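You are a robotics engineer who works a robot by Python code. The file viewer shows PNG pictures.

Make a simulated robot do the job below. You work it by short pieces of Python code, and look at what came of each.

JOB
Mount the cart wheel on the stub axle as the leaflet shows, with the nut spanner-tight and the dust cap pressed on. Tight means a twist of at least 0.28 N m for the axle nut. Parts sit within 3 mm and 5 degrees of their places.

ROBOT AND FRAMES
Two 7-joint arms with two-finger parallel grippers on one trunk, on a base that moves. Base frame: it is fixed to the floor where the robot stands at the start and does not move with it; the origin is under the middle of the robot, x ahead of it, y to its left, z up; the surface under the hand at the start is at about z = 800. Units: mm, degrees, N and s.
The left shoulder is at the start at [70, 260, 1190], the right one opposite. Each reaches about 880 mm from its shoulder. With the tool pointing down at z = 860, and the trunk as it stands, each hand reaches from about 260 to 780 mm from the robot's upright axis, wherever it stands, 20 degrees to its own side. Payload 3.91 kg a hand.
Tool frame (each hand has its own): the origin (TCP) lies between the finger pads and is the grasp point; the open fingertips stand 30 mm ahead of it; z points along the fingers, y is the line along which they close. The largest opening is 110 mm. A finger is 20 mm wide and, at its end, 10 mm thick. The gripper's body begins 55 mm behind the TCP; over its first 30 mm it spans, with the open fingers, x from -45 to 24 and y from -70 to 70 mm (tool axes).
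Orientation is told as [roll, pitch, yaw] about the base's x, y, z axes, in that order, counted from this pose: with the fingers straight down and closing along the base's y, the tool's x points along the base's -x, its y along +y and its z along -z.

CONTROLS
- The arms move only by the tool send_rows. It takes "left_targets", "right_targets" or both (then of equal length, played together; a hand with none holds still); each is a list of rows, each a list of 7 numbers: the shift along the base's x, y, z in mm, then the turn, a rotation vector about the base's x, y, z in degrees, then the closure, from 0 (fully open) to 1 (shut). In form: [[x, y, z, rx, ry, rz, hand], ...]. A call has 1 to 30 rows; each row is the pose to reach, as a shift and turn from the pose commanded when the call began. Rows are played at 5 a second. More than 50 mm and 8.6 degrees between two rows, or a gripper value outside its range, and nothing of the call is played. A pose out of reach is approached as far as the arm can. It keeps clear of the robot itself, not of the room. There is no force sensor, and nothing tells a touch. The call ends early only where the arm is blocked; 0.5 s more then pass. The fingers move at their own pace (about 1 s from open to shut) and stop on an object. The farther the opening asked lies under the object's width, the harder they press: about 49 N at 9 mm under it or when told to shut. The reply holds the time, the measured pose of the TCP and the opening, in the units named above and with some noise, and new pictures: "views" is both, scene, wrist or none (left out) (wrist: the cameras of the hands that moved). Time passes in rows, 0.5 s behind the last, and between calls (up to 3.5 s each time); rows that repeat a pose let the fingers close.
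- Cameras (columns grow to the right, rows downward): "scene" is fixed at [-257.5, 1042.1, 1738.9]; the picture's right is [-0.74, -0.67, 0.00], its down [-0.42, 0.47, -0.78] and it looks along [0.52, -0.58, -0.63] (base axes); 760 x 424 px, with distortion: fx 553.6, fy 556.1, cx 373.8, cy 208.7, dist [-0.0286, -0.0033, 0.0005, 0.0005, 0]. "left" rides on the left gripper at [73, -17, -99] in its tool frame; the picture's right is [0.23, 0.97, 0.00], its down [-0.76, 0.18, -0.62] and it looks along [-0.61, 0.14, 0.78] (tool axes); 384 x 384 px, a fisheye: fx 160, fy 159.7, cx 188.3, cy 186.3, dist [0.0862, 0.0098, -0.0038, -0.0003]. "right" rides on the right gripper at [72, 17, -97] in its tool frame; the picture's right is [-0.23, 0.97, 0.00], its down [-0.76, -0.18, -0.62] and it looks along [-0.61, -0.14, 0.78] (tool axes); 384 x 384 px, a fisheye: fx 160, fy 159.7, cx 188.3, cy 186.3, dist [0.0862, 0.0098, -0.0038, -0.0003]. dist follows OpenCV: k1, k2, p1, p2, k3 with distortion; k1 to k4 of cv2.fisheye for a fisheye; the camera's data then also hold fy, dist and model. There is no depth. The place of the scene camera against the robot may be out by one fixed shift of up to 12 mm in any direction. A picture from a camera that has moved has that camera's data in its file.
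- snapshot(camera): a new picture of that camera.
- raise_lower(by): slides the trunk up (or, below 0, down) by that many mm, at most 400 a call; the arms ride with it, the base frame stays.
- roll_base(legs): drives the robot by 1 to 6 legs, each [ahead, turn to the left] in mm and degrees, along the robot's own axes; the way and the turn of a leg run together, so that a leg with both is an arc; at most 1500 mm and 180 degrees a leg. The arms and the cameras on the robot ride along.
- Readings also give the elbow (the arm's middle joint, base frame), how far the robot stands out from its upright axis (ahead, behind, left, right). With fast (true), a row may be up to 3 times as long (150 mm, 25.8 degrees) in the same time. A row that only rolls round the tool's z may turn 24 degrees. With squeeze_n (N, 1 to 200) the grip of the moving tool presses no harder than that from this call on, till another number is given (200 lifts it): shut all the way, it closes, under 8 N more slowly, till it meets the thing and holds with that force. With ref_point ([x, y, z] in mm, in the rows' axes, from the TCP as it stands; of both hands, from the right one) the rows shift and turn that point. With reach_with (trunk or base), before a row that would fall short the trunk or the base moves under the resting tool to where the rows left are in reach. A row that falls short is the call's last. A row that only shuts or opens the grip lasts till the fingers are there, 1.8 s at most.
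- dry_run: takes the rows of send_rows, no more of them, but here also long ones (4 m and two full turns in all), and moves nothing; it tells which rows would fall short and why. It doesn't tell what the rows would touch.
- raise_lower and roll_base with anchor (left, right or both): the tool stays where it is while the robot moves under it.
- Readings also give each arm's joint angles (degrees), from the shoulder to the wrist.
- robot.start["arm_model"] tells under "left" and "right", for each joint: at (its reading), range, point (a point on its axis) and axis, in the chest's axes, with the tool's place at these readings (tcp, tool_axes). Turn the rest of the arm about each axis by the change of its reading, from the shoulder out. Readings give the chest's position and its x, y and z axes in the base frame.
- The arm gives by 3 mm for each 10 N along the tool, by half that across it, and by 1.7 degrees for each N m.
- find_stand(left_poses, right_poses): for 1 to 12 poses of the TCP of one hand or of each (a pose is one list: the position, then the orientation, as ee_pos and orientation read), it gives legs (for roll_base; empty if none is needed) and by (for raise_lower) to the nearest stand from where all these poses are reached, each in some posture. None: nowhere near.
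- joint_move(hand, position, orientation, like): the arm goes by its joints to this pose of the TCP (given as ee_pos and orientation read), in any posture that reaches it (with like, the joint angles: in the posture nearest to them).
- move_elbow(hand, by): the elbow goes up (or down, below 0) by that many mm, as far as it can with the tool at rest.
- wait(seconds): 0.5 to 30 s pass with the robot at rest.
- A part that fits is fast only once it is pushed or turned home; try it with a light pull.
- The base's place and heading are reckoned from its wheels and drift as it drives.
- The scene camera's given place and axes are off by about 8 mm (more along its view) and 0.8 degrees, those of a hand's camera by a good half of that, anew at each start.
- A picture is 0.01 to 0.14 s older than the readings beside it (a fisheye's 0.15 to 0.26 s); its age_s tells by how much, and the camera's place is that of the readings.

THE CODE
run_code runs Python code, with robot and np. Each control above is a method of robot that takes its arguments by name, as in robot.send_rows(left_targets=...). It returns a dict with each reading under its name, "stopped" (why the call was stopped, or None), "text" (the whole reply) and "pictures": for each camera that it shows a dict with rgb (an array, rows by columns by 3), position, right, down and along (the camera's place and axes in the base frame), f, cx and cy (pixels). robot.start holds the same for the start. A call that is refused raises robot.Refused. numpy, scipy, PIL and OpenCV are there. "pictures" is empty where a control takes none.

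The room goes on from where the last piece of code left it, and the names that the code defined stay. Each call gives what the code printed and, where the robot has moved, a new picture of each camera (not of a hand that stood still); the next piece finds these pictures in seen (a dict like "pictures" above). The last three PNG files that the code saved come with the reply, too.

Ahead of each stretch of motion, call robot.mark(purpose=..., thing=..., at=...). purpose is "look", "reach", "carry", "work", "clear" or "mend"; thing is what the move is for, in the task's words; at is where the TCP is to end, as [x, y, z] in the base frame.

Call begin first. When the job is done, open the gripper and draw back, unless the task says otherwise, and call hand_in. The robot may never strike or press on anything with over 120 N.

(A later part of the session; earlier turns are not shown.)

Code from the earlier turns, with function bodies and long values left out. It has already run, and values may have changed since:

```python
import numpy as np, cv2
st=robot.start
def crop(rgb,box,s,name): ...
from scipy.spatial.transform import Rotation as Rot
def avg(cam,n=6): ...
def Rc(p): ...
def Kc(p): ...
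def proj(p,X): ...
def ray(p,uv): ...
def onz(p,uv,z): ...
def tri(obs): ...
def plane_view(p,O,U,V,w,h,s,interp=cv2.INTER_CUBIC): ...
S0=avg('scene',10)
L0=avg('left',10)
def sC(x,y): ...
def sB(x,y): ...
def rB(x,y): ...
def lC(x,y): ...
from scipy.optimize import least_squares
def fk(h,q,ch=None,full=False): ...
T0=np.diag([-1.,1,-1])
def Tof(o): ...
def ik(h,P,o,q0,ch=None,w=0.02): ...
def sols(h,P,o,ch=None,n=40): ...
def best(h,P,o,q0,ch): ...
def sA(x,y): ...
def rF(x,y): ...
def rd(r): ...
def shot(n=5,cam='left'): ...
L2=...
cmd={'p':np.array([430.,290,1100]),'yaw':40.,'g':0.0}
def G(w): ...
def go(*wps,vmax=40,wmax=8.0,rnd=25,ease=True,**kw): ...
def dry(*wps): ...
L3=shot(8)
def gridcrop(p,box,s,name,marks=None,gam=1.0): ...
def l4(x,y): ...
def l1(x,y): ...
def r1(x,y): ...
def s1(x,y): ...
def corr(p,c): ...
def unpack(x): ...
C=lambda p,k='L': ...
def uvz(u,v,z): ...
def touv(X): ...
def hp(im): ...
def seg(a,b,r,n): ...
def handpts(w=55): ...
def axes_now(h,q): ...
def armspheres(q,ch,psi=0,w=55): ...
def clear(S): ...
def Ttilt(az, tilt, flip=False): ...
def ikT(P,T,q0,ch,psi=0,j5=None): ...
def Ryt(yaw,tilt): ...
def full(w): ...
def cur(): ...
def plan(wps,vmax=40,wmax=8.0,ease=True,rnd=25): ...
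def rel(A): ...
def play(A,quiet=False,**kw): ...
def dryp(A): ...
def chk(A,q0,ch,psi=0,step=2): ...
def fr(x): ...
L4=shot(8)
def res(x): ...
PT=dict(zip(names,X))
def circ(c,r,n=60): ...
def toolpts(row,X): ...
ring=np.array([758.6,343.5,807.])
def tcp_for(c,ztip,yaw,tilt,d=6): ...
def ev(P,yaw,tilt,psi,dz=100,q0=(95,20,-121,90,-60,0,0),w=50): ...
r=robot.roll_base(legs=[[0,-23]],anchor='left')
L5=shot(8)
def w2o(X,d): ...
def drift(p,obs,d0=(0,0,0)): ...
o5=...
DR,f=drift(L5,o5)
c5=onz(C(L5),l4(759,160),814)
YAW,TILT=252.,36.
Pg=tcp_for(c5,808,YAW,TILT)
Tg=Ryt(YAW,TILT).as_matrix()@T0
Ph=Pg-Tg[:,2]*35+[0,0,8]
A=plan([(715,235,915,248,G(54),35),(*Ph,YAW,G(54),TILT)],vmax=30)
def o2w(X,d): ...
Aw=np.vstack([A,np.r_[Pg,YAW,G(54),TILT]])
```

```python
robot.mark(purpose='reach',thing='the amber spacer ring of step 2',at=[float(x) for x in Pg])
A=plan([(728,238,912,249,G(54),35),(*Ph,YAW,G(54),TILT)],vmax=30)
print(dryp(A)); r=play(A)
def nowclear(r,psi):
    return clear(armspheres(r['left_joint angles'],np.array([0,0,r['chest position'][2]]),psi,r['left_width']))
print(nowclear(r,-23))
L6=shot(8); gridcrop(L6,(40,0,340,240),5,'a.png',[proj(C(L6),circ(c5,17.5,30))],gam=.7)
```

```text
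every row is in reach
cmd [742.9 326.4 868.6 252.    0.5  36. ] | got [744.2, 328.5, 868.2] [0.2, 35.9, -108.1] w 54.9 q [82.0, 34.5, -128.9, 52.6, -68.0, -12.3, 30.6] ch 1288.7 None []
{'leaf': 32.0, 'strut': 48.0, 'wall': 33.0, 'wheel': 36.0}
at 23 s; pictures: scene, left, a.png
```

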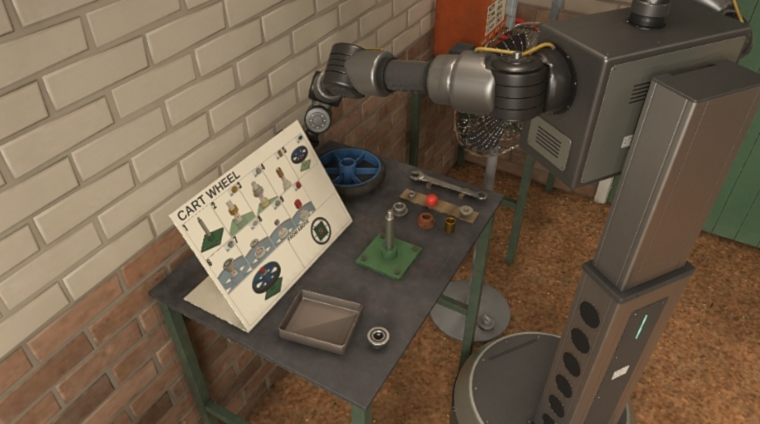

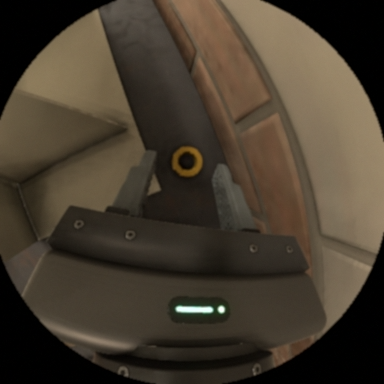

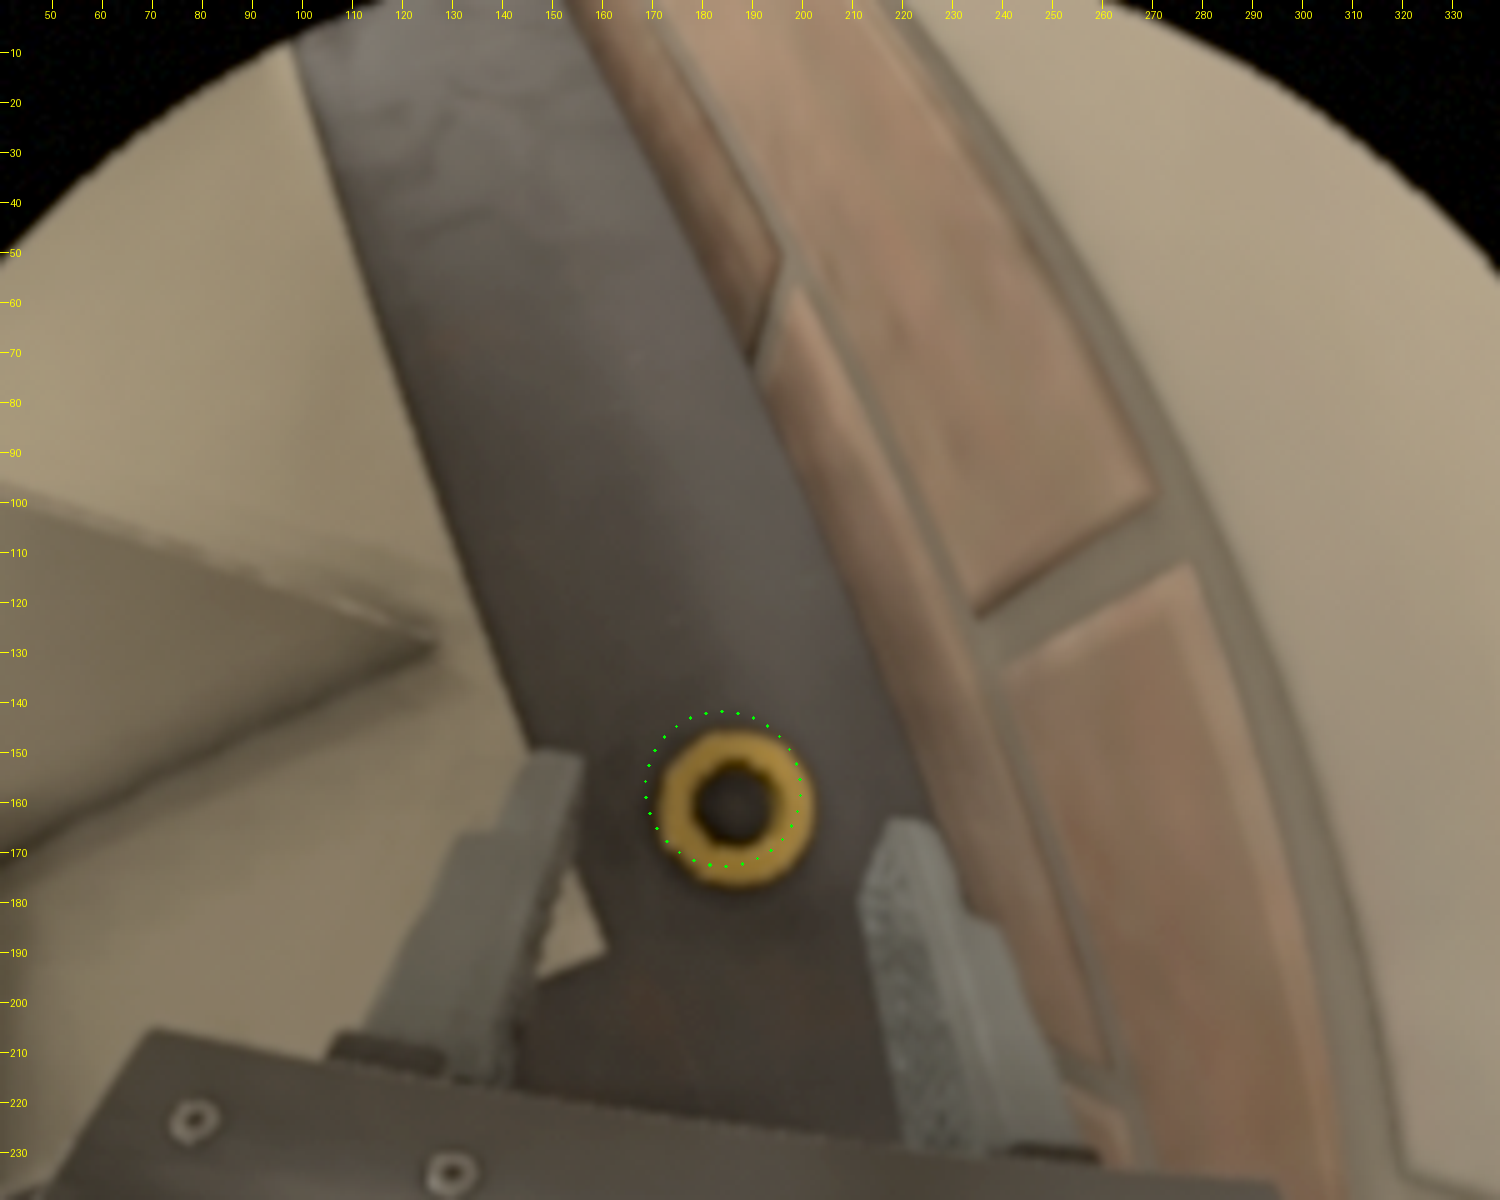

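```python
from scipy.ndimage import map_coordinates
def gray(p,w=(.3,.5,.2)): return p['rgb'].astype(float)@np.array(w)
def edgefit(p,c,r,pol,w=(.3,.5,.2),arcs=None,span=2.5,n=72,free_r=True,it=4,ret=False):
    # horizontal circle at height c[2]; pol=+1: brighter outside, -1: darker outside
    g=gray(p,w); c=np.array(c,float); a=np.linspace(0,360,n,endpoint=False)
    if arcs is not None: a=np.concatenate([np.arange(a0,a1,360/n) for a0,a1 in arcs])
    e=np.stack([np.cos(np.radians(a)),np.sin(np.radians(a)),0*a],1)
    for k in range(it):
        t=np.linspace(-span,span,41); X=c+e[:,None,:]*(r+t)[None,:,None]; uv=proj(p,X)
        I=map_coordinates(g,[uv[...,1],uv[...,0]],order=3,mode='nearest'); d=np.gradient(I,axis=1)*pol
        j=d.argmax(1); m=d.max(1); W=np.maximum(d-.6*m[:,None],0); tt=(W*t).sum(1)/(W.sum(1)+1e-9); ok=(m>0.3*np.median(m))&(j>0)&(j<40)
        E=(c+e*(r+tt)[:,None])[ok]
        s=least_squares(lambda x:np.hypot(E[:,0]-x[0],E[:,1]-x[1])-(x[2] if free_r else r),[c[0],c[1],r],loss='soft_l1',f_scale=.2)
        c[:2]=s.x[:2]; r=s.x[2] if free_r else r
    out=(c.round(2),round(float(r),2),round(float(np.sqrt(np.mean(s.fun**2))),2),int(ok.sum()))
    return out+(E,) if ret else out
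np.set_printoptions(precision=2)
print(tri([(C(L5),l4(759,160)),(C(L6),(186.5,160.5))]))
print('baseBR',tri([(C(L5),l4(718,255)),(C(L6),(161,190))]),w2o(PT['baseBR'],DR))
for z in (814,818):
    c6=onz(C(L6),(186.5,160.5),z); print(z,edgefit(C(L6),c6,17.5,-1,(1,0,-1)),edgefit(C(L6),c6,9.5,1,(1,0,-1)))
gridcrop(L5,(168,18,213,63),20,'a.png',[proj(C(L5),circ(onz(C(L5),l4(759,160),818)-[0,0,h],17.2)) for h in (0,16)],gam=.6)
```

```text
(array([752.6 , 353.63, 817.91]), [array([1.1, 0.1]), array([-1.6, -0.7])])
baseBR (array([720.02, 324.92, 806.19]), [array([1.4, 0.2]), array([-1.8, -0.8])]) [718.83 328.39 801.42]
814 (array([755.35, 352.36, 814.  ]), 17.13, 0.2, 72) (array([754.9 , 352.93, 814.  ]), 9.68, 0.22, 72)
818 (array([754.76, 352.  , 818.  ]), 16.74, 0.2, 72) (array([754.33, 352.56, 818.  ]), 9.46, 0.21, 72)
at 23 s; pictures: a.png
```

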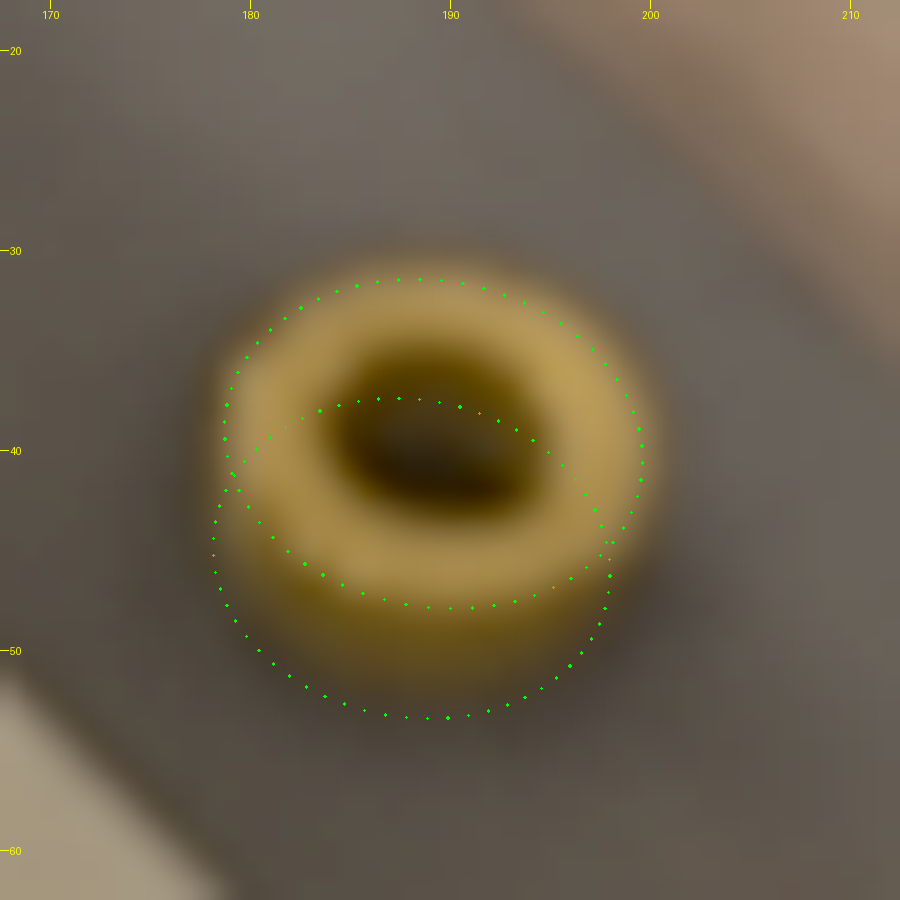

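```python
np.set_printoptions(precision=1)
cmd['p']=np.array([744.2,328.5,868.2])
Pg=tcp_for([755.6,352.3],809.3,YAW,TILT,d=6); print(Pg)
A=plan([(*(Pg+[-1,-3,14]),YAW,G(52),TILT),(*Pg,YAW,G(50),TILT)],vmax=14)
A=np.vstack([A,np.r_[Pg,YAW,1,TILT]])
r=play(A,squeeze_n=25)
print(nowclear(r,-23))
L7=shot(8); gridcrop(L7,(120,100,260,220),9,'a.png',gam=.7)
```

```text
[752.  341.2 833.6]
cmd [752.  341.2 833.6 252.    1.   36. ] | got [752.8, 338.5, 834.0] [0.2, 36.2, -107.8] w 32.9 q [75.7, 32.0, -126.8, 41.4, -64.3, -10.9, 24.8] ch 1287.0 None []
{'leaf': 35.0, 'strut': 47.0, 'wall': 23.0, 'wheel': 22.0}
at 26 s; pictures: scene, left, a.png
```

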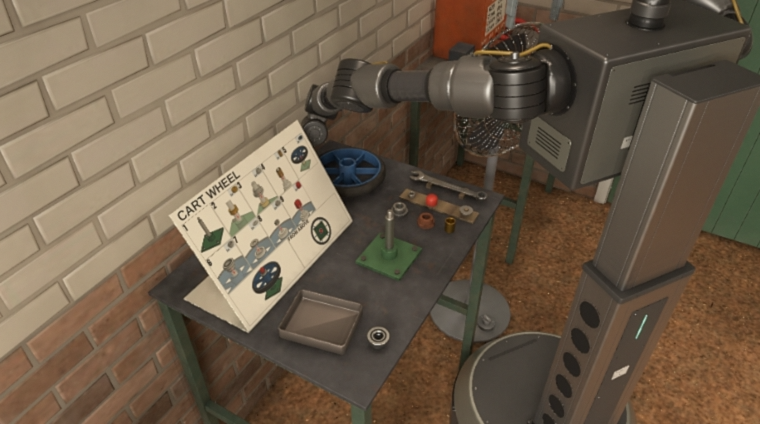

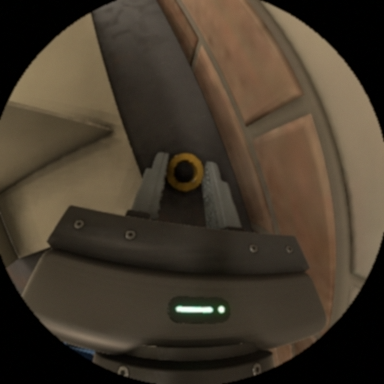

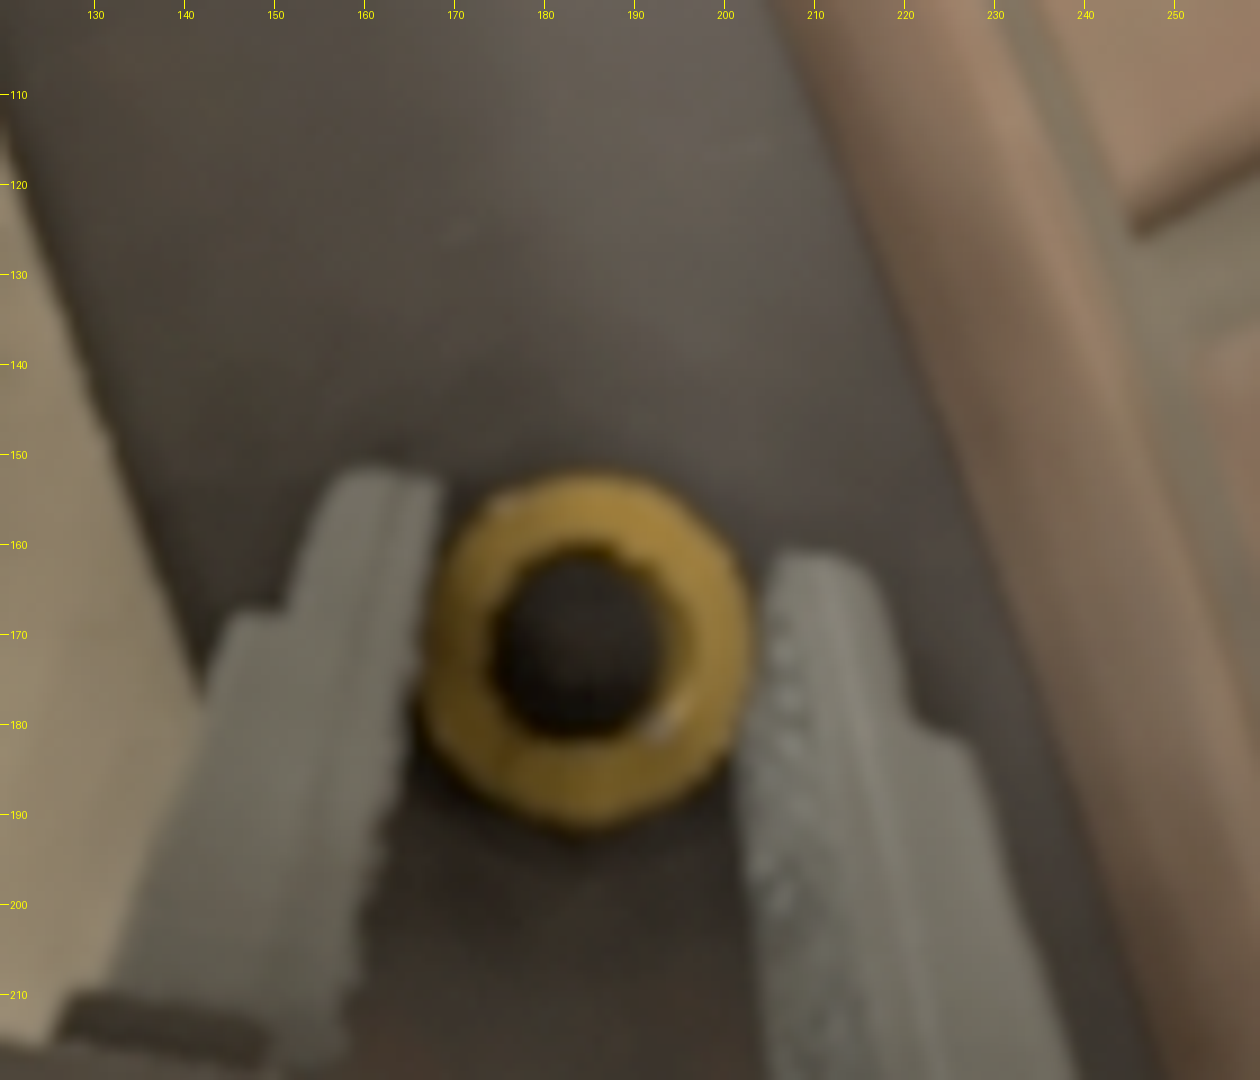

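```python
ps=np.array([robot.snapshot(camera='left')['pictures']['left']['position'] for i in range(8)]); print(ps.mean(0),ps.std(0).round(2).tolist())
print('expected cam',toolpts(cur(),[73,-17,-99]))
AX=np.array([378.8,304.5])
for psi in (0,-4,-8):
    print('psi',psi)
    for yaw in (180,230,275,300,330):
        print('  yaw',yaw,*ev(tcp_for(AX,975,yaw,36),yaw,36,psi,q0=(100,30,-121,125,-60,0,yaw-180))[:2],*ev(tcp_for(AX,842,yaw,36),yaw,36,psi,q0=(100,30,-121,125,-60,0,yaw-180))[:2])
    for nm,P,yaw,tilt in [('axle hi',(379,305,1030),193,0),('axle',(379,305,950),193,0),('wheel',(681,144,865),193,0),('brgB',(225,510,845),193,0),('washer',(335,48,845),193,0)]:
        print('  ',nm,*ev(P,yaw,tilt,psi)[:2])
```

```text
[734.7 345.7 957.1] [0.0, 0.0, 0.0]
expected cam [736.1 347.3 956.6]
psi 0
  yaw 180 [ 106.   49. -147.  144.  -36.  -59.  -23.] 46.2 [   9.   60.  -58.  134.   -6.  -70. -100.] 0.0
  yaw 230 [ 108.   -2. -147.  144.  -75.  -26.  101.] 16.6 [  85.    4. -147.  127.  -84.  -39.   96.] 11.2
  yaw 275 [ 110.    6. -139.  129.  -73.    6.  115.] 0.0 [  89.    6. -142.  112.  -75.   -7.  111.] 0.0
  yaw 300 [ 109.   12. -138.  118.  -73.   19.  122.] 0.0 [  89.   11. -138.  102.  -74.    7.  118.] 0.0
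  yaw 330 [ 107.   21. -136.  109.  -73.   31.  135.] 0.0 [  88.   19. -134.   93.  -73.   20.  129.] 0.0
   axle hi [ 113.   47. -123.  137.  -68.   -0.    9.] 0.0
   axle [  97.   47. -121.  131.  -67.  -12.    3.] 0.0
   wheel [  79.  -10. -147.   21.  -51.   44.  -25.] 1.7
   brgB [ 15.  89. -63. 122. -48. -24. -54.] 0.0
   washer [  80.    0. -120.  113.  -65.  -21.   34.] 0.0
psi -4
  yaw 180 [ 104.   62. -147.  144.  -28.  -60.  -37.] 57.8 [  77.   30. -147.  137.  -81.  -86.   41.] 0.0
  yaw 230 [ 106.    2. -147.  144.  -78.  -25.  102.] 31.5 [  84.    8. -147.  129.  -84.  -39.   98.] 19.9
  yaw 275 [ 109.   11. -140.  133.  -74.    4.  119.] 0.0 [  88.   10. -142.  115.  -76.   -9.  114.] 0.0
  yaw 300 [ 109.   18. -138.  122.  -73.   18.  126.] 0.0 [  88.   16. -138.  106.  -74.    5.  121.] 0.0
  yaw 330 [ 108.   27. -136.  113.  -73.   29.  137.] 0.0 [  87.   25. -133.   97.  -72.   18.  131.] 0.0
   axle hi [ 115.   52. -125.  141.  -69.   -1.   11.] 0.0
   axle [  97.   52. -122.  134.  -68.  -14.    5.] 0.0
   wheel [  80.   -1. -126.   26.  -63.   26.  -36.] 0.0
   brgB [ 38.  94. -93. 123. -39. -24. -55.] 0.0
   washer [  80.    3. -121.  116.  -65.  -23.   38.] 0.0
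psi -8
  yaw 180 [ 100.   75. -147.  144.  -18.  -60.  -55.] 67.5 [  73.   41. -140.  139.  -78.  -88.   30.] 0.0
  yaw 230 [ 103.    7. -147.  144.  -80.  -24.  104.] 45.9 [  83.   13. -147.  131.  -84.  -40.   99.] 28.5
  yaw 275 [ 109.   15. -141.  137.  -74.    3.  123.] 0.0 [  88.   15. -143.  119.  -76.  -11.  118.] 0.0
  yaw 300 [ 109.   23. -139.  126.  -74.   16.  129.] 0.0 [  88.   22. -138.  110.  -74.    3.  123.] 0.0
  yaw 330 [ 108.   33. -136.  117.  -74.   27.  140.] 0.0 [  87.   31. -132.  101.  -72.   15.  134.] 0.0
   axle hi [ 123.   55. -136.  144.  -65.   -3.   12.] 0.0
   axle [  98.   58. -122.  138.  -69.  -16.    6.] 0.0
   wheel [  81.   10. -115.   40.  -65.   14.  -34.] 0.0
   brgB [  41.   98. -103.  123.  -31.  -23.  -58.] 0.0
   washer [  80.    6. -122.  119.  -65.  -25.   41.] 0.0
at 26 s; pictures: none, as the robot has not moved
```

```python
robot.mark(purpose='carry',thing='the amber spacer ring to the stub axle',at=[378,292,880])
A=plan([(746,326,870,252,1,36),(728,238,918,250,1,36),(450,108,1000,260,1,36)],vmax=36)
t=dryp(A); print(t)
if 'every row' in t:
    r=play(A)
    r=robot.roll_base(legs=[[0,20]]); print(r['text'])
    L8=shot(8); gridcrop(L8,(40,0,340,240),5,'a.png',gam=.7)
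```

```text
every row is in reach
cmd [ 450.  108. 1000.  260.    1.   36.] | got [449.6, 105.8, 1001.2] [0.2, 36.2, -99.9] w 32.9 q [109.1, 5.3, -135.5, 125.7, -74.7, 12.2, 120.1] ch 1287.2 None []
time_s: 31.0
left_ee_pos: [389.6, 248.4, 999.6]
left_orientation: [0.2, 36.4, -80.7]
left_width: 32.9
left_joint angles: [109.0, 5.4, -135.5, 125.6, -74.7, 12.1, 120.1]
left_elbow: [450.4, 251.1, 1389.5]
right_ee_pos: [315.9, 22.5, 1319.6]
right_orientation: [0.0, 0.1, -3.1]
right_width: 109.9
right_joint angles: [137.0, -2.6, -80.0, 105.6, -80.3, 46.7, -153.1]
right_elbow: [310.1, -231.6, 1567.1]
trunk travel left (down, up): [-798.0, 142.0]
robot x, y, heading: [-1.4, 1.0, -3.3]
stands out: [505.0, 284.0, 353.0, 323.0]
chest position: [0.7, -1.5, 1286.5]
chest axes: [[0.9985, -0.0538, -0.0003], [0.0538, 0.9985, 0.001], [0.0003, -0.001, 1.0]]
at 31 s; pictures: scene, right, left, a.png
```

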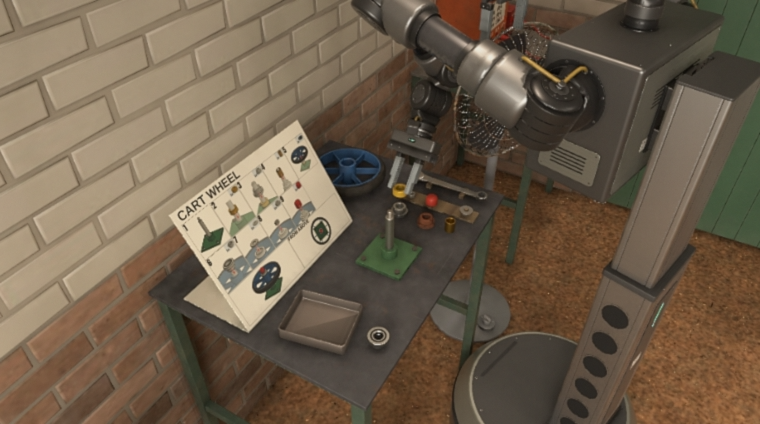

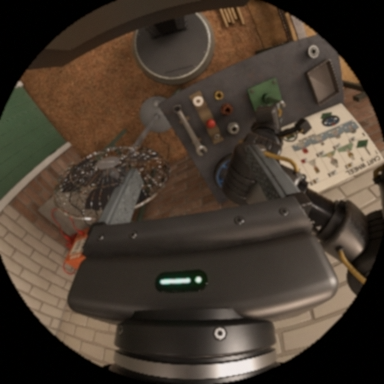

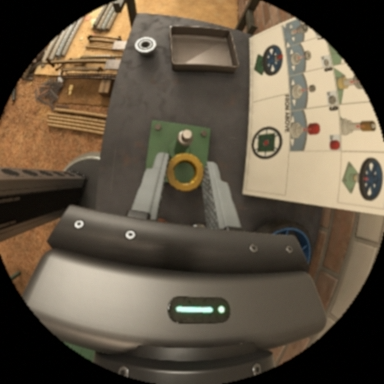

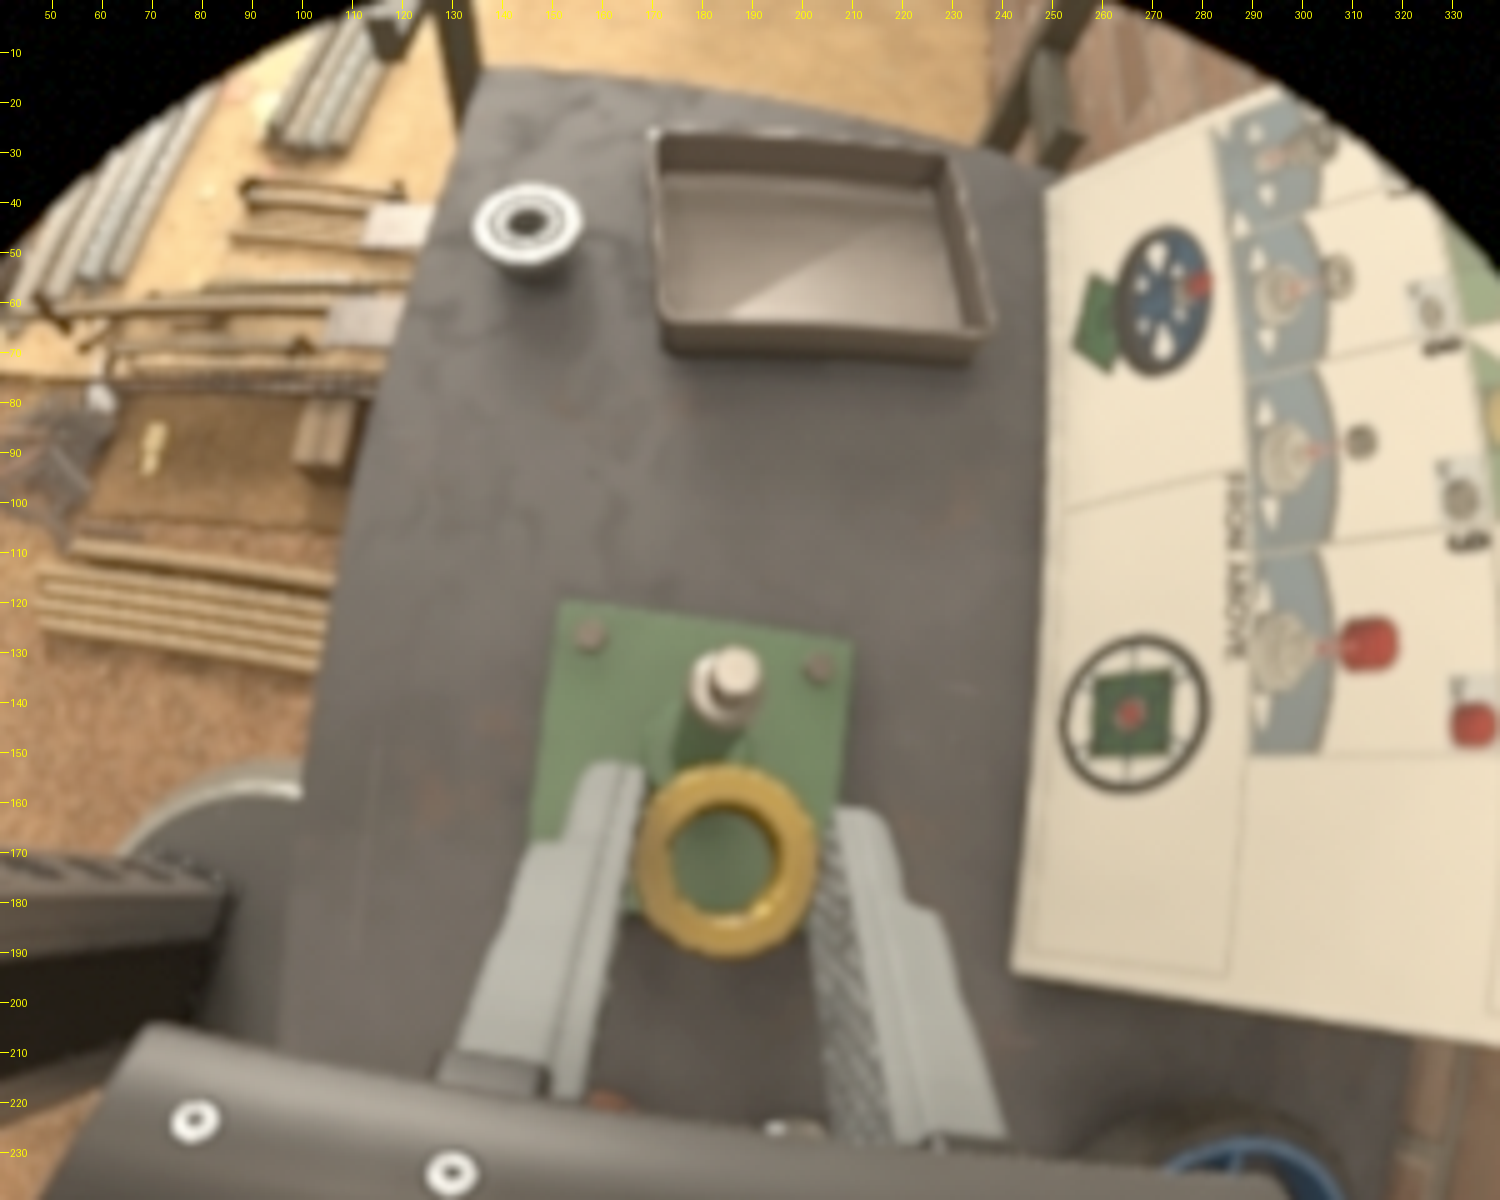

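```python
np.set_printoptions(precision=2)
def l5(x,y): return (40+x/5-.5,y/5-.5)
o8={k:l5(*v) for k,v in dict(leafBR=(1011,972),leafBL=(1046,192),pl2=(560,600),pl3=(854,640),bolt2=(590,637),bolt3=(820,668),brgB_top=(527,222)).items()}
DR,f=drift(L8,o8); print(DR,f)
def tcp_of(p):
    # TCP pose implied by the picture's (nominal) camera pose
    return p['position']+Rc(p).T@TC0
T_=Tof(st['left_orientation']); TC0=Rc(L0)@(np.array(st['left_ee_pos'])-L0['position'])
RCT=np.array([[.2273,.9738,0],[-.7614,.1777,-.6235],[-.6072,.1417,.7818]]); TC0=RCT@(-np.array([73,-17,-99.]))
print('tcp from cam',tcp_of(L8),tcp_of(L7),tcp_of(L6),tcp_of(L4),tcp_of(L3),tcp_of(L2),tcp_of(L0))
p=C(L8); zt=999.6-19.5
o=edgefit(p,onz(p,(184.5,171.5),zt),17,-1,(1,0,-1)); print('ring',o); 
print('tip',onz(p,l5(735,672),946),'sh',onz(p,l5(726,689),927.5),'map',w2o(PT['axle_sh'],DR),w2o((PT['pl1']+PT['pl2']+PT['pl3']+PT['pl4'])/4,DR))
cs=onz(p,l5(726,689),927.5)
gridcrop(L8,(160,120,210,195),16,'a.png',[proj(p,circ(o[0],o[1])),proj(p,circ(o[0],9.5)),proj(p,circ(o[0]-[0,0,14],9.5)),proj(p,circ(cs,8.5,30)),proj(p,circ(cs+[0,0,18.5],5,30)),proj(p,circ(cs-[0,0,96],8.5,30))])
```

```text
[0.04 0.74 0.07] [-0.57 -0.87 -0.84  0.49  0.58 -0.23 -0.3   1.05  0.4  -0.41 -0.16  0.1   0.33  0.37]
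tcp from cam [ 390.45  247.67 1000.97] [751.05 340.06 834.14] [744.83 328.66 868.54] [634.56 160.   941.78] [393.89 144.64 899.06] [ 428.24  289.69 1100.11] [ 392.03  434.79 1183.83]
ring (array([387.33, 259.02, 980.1 ]), 17.14, 0.3, 72)
tip [378.11 303.21 946.  ] sh [378.02 304.06 927.5 ] map [378.17 306.09 927.54] [379.08 305.04 808.59]
at 31 s; pictures: a.png
```

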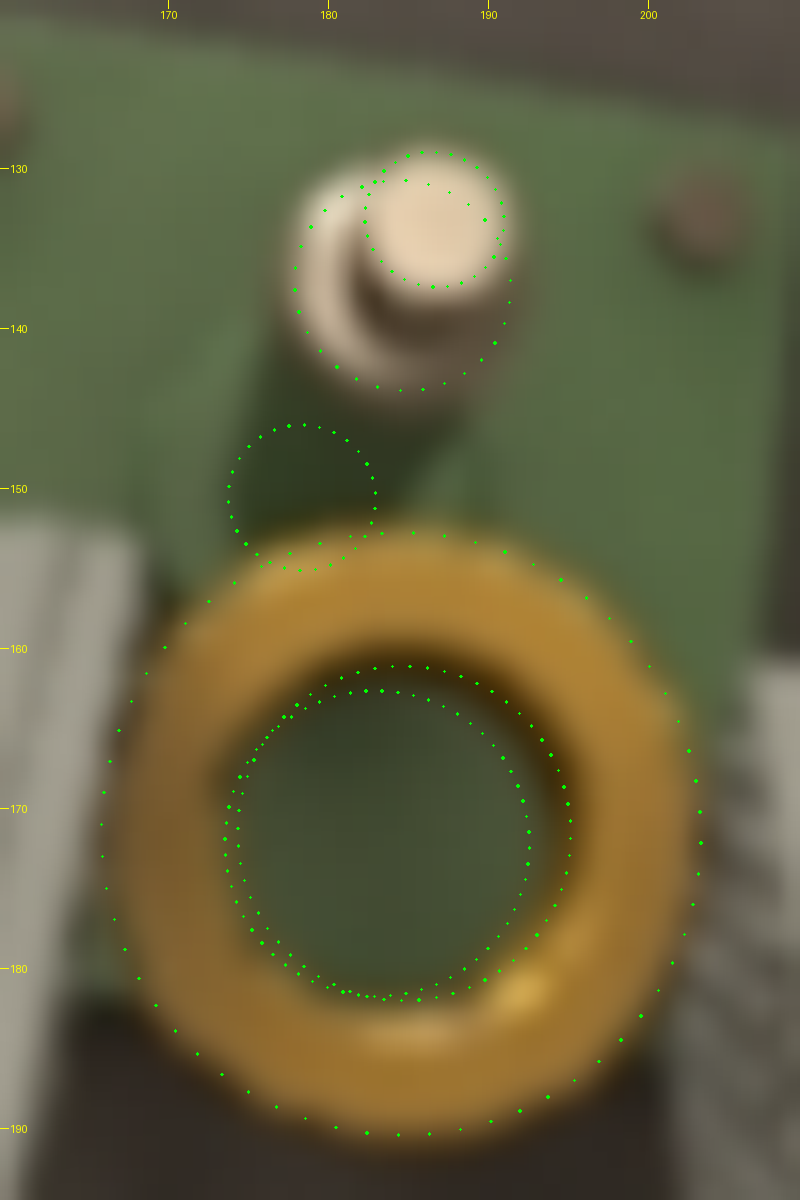

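```python
cmd['p']=np.array([390.2,247.9,1000.5]); cmd['yaw']=279.3; cmd['tilt']=36.
d=np.array([378.05,303.8])-o[0][:2]; xy=cmd['p'][:2]+d
r=go((*xy,990,279.3,1,36),(*xy,969,279.3,1,36),vmax=22,rnd=12)
L9=shot(8); p=C(L9); print(tcp_of(L9)); zt=tcp_of(L9)[2]-20.3
o=edgefit(p,onz(p,(184.5,171.5),zt),17,-1,(1,0,-1)); print('ring',o)
gridcrop(L9,(160,147,210,197),20,'a.png',[proj(p,circ(o[0],o[1])),proj(p,circ([*o[0][:2],927.5],8.5,30)),proj(p,circ([*o[0][:2],946],5,30))])
```

```text
cmd [380.92 292.68 969.   279.3    1.    36.  ] | got [380.0, 293.1, 967.6] [0.3, 36.3, -80.7] w 32.9 q [104.6, 10.6, -140.0, 127.4, -74.7, 3.6, 119.2] ch 1286.6 None []
[380.36 293.64 970.64]
ring (array([377.16, 304.92, 950.34]), 17.0, 0.26, 72)
at 32 s; pictures: scene, left, a.png
```

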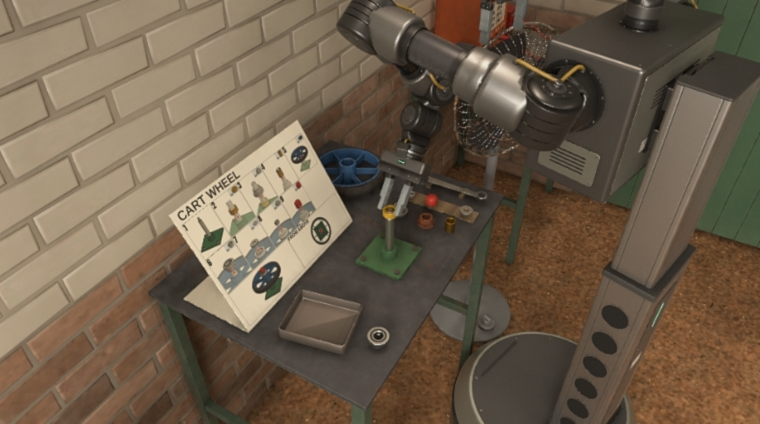

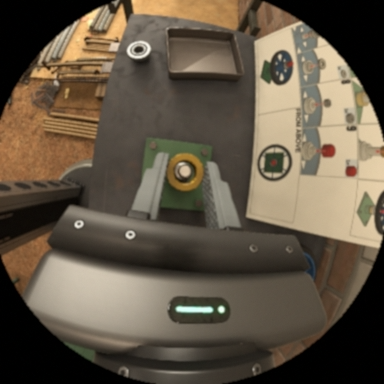

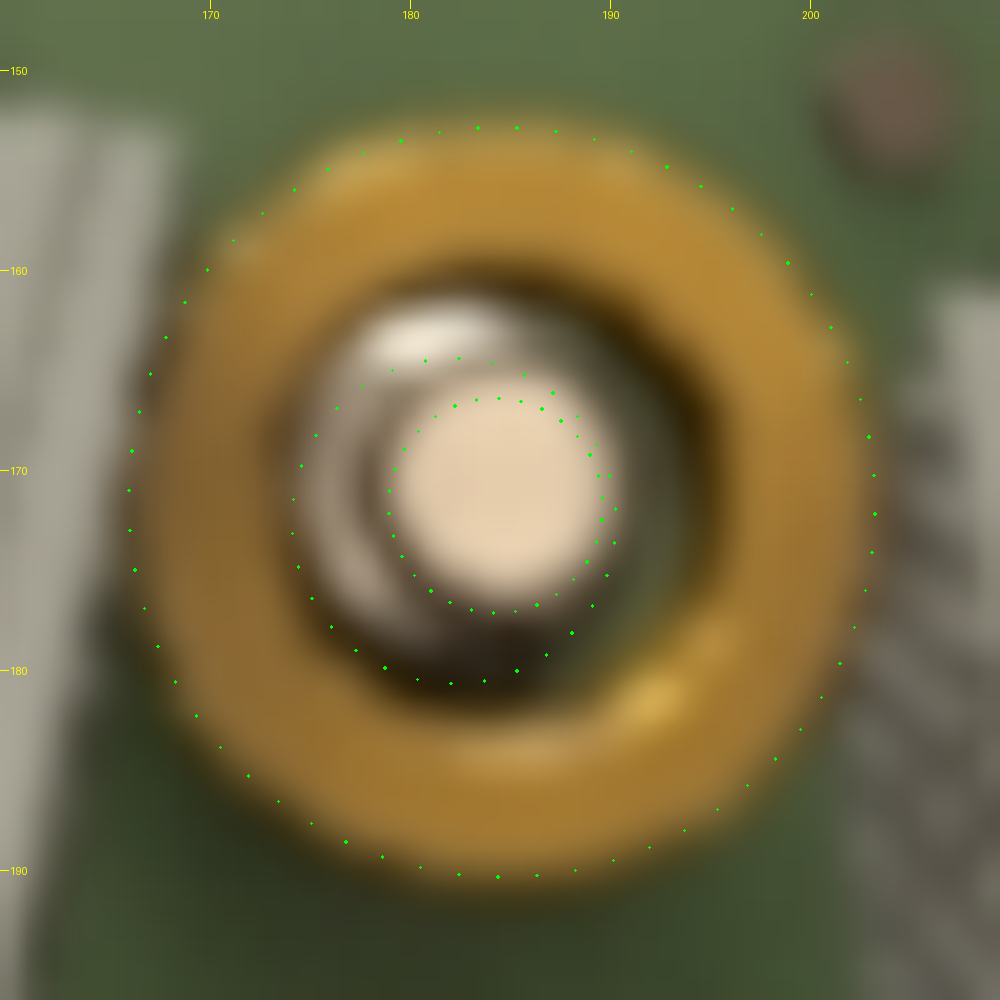

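```python
t_=edgefit(p,[*o[0][:2],947],5.2,-1,span=2); print('tip',t_)
s_=edgefit(p,[t_[0][0],t_[0][1],928.5],8.7,-1,arcs=[(70,250)],span=1.5,free_r=False); print('sh',s_)
p8=C(L8); t8=edgefit(p8,[378.1,303.2,947],5.2,-1,span=2,arcs=[(-120,130)]); print(t8, edgefit(p8,[378.1,303.6,928.5],8.7,-1,span=2,arcs=[(100,300)],free_r=False))
print('nadir px',proj(p,p['position']-[0,0,500]))
gridcrop(L9,(160,147,210,197),20,'a.png',[proj(p,circ(t_[0],t_[1],30)),proj(p,circ(s_[0],s_[1],30))],gam=.7)
```

```text
tip (array([377.18, 305.83, 947.  ]), 5.05, 0.14, 72)
sh (array([376.99, 307.5 , 928.5 ]), 8.7, 0.22, 34)
(array([378.1, 303.3, 947. ]), 5.21, 0.09, 50) (array([377.84, 304.54, 928.5 ]), 8.7, 0.47, 40)
nadir px [165.59 178.81]
at 32 s; pictures: a.png
```

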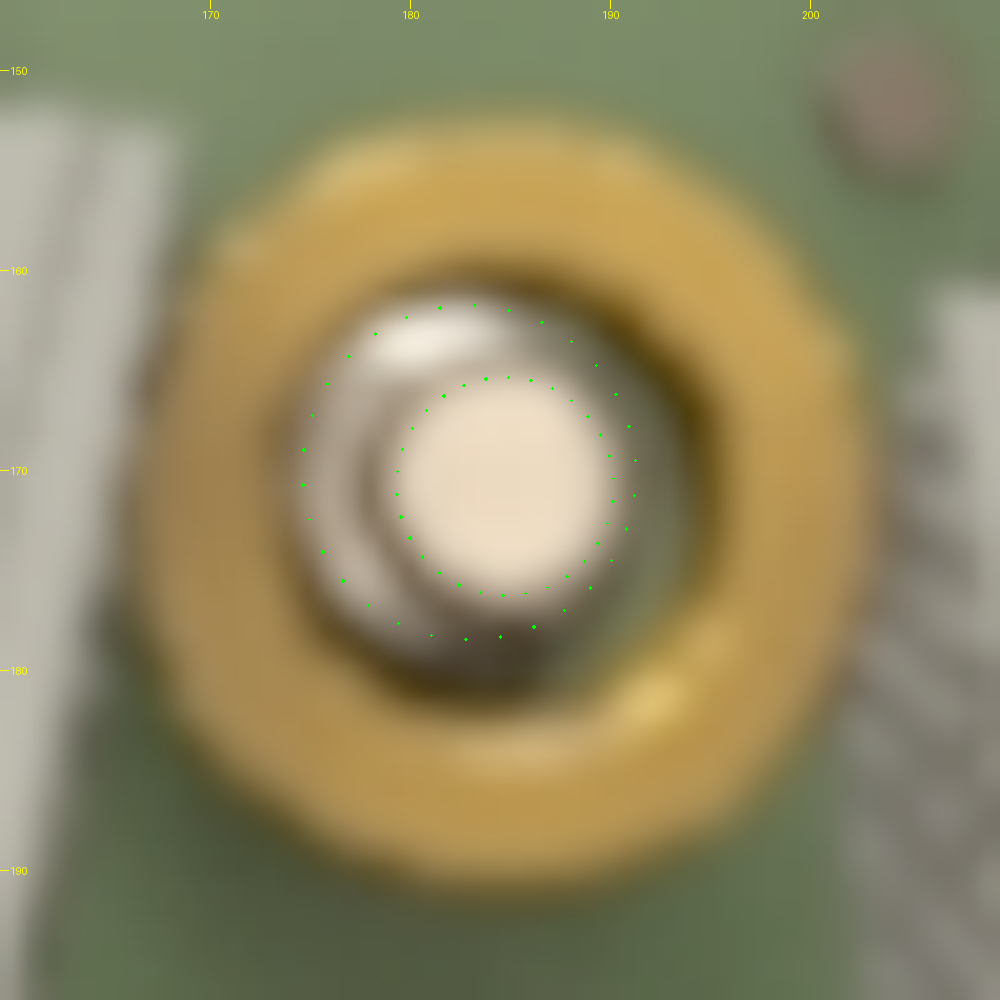

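```python
robot.mark(purpose='carry',thing='the amber spacer ring onto the stub axle',at=[381,294,866])
xy=xy+[-0.1,1.5]
r=play([(*xy,967,279.3,1,36),(*xy,963,279.3,1,36),(*xy,958,279.3,1,36),(*xy,952,279.3,1,36),(*xy,945,279.3,1,36)])
L10=shot(6); p=C(L10); print(tcp_of(L10)); zt=tcp_of(L10)[2]-20.3
o=edgefit(p,onz(p,(184.5,171.5),zt),17,-1,(1,0,-1)); print('ring',o,proj(p,o[0]))
t_=edgefit(p,[*o[0][:2],947],5.2,-1,span=2); print('tip',t_)
gridcrop(L10,(160,147,210,197),20,'a.png',[proj(p,circ(o[0],o[1])),proj(p,circ([*o[0][:2],928.5],8.7,30))],gam=.7)
```

```text
cmd [380.82 294.18 945.   279.3    1.    36.  ] | got [381.8, 295.5, 944.0] [0.1, 36.4, -80.9] w 32.9 q [101.0, 10.3, -141.2, 124.5, -74.5, 1.0, 118.6] ch 1286.6 None []
[379.96 295.07 943.66]
ring (array([376.75, 306.34, 923.36]), 17.06, 0.3, 72) [184.83 171.6 ]
tip (array([376.51, 305.32, 947.  ]), 4.97, 0.16, 70)
at 34 s; pictures: scene, left, a.png
```

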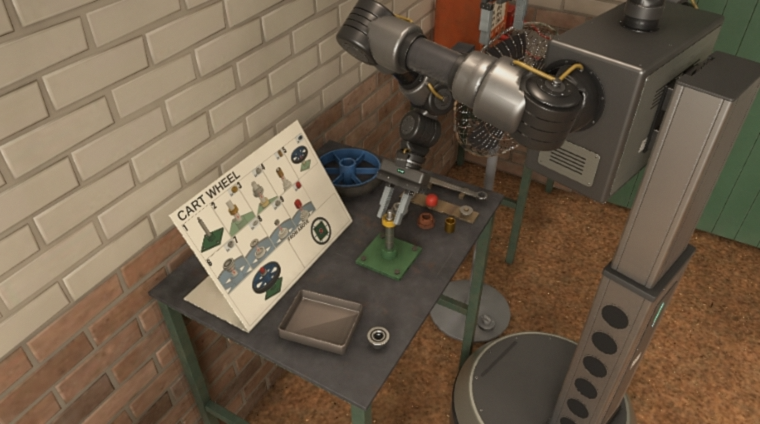

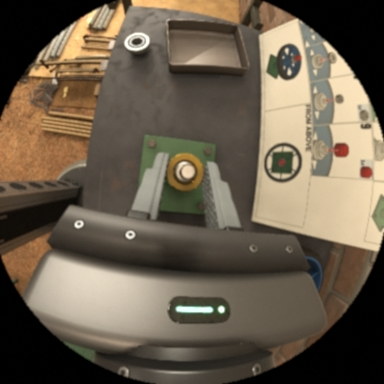

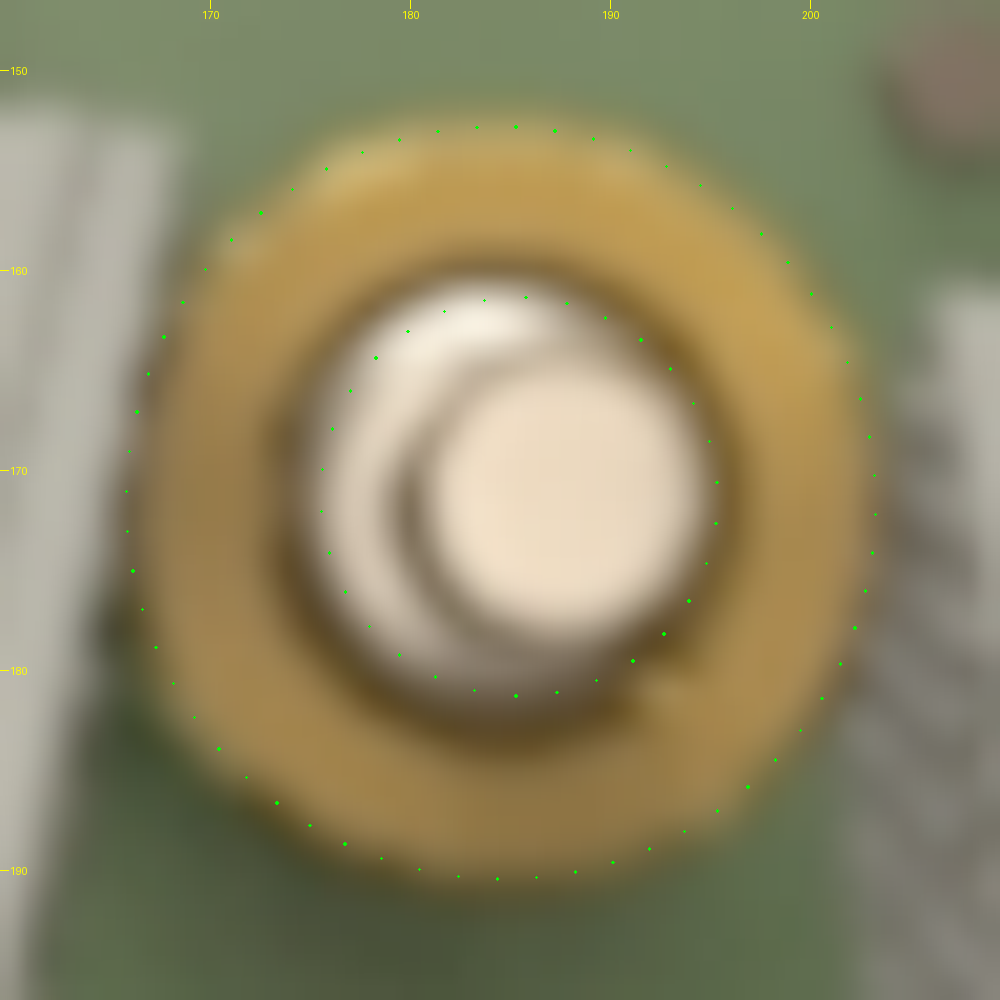

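```python
def zfrom(p,uv,xy):
    s=least_squares(lambda z:proj(p,[xy[0],xy[1],z[0]])-uv,[850.]); return round(s.x[0],1),s.fun.round(1)
Sc=C(S0,'S')
print('boss top',zfrom(Sc,(350+552/14-.5,225+305/14-.5),(379,304.5)),'plate',zfrom(Sc,(350+553/14-.5,225+412/14-.5),(379,304.5)),'sh',zfrom(Sc,sC(196,573),(379,304.5)),'tip',zfrom(Sc,sC(198,508),(379,304.5)))
xy=xy+[0,0.2]
r=go((*xy,868,279.3,1,36),vmax=22)
L11=shot(6); p=C(L11); print(tcp_of(L11)); zt=tcp_of(L11)[2]-20.3
S11=shot(6,'scene'); Sc=C(S11,'S')
gridcrop(S11,(365,205,415,270),14,'b.png',[proj(Sc,circ([379,304.5,z],19,30)) for z in (808.5,832)])
gridcrop(L11,(130,120,250,220),9,'a.png',gam=.7)
```

```text
boss top (np.float64(835.7), array([-0.2, -0. ])) plate (np.float64(810.6), array([-0.4, -0. ])) sh (np.float64(927.1), array([0.2, 0. ])) tip (np.float64(946.2), array([0.1, 0. ]))
cmd [380.82 294.38 868.   279.3    1.    36.  ] | got [380.2, 295.5, 868.4] [0.1, 36.4, -80.9] w 32.9 q [90.6, 8.5, -144.8, 113.8, -72.1, -5.0, 115.3] ch 1286.4 None []
[380.61 294.59 869.34]
at 36 s; pictures: scene, left, b.png, a.png
```

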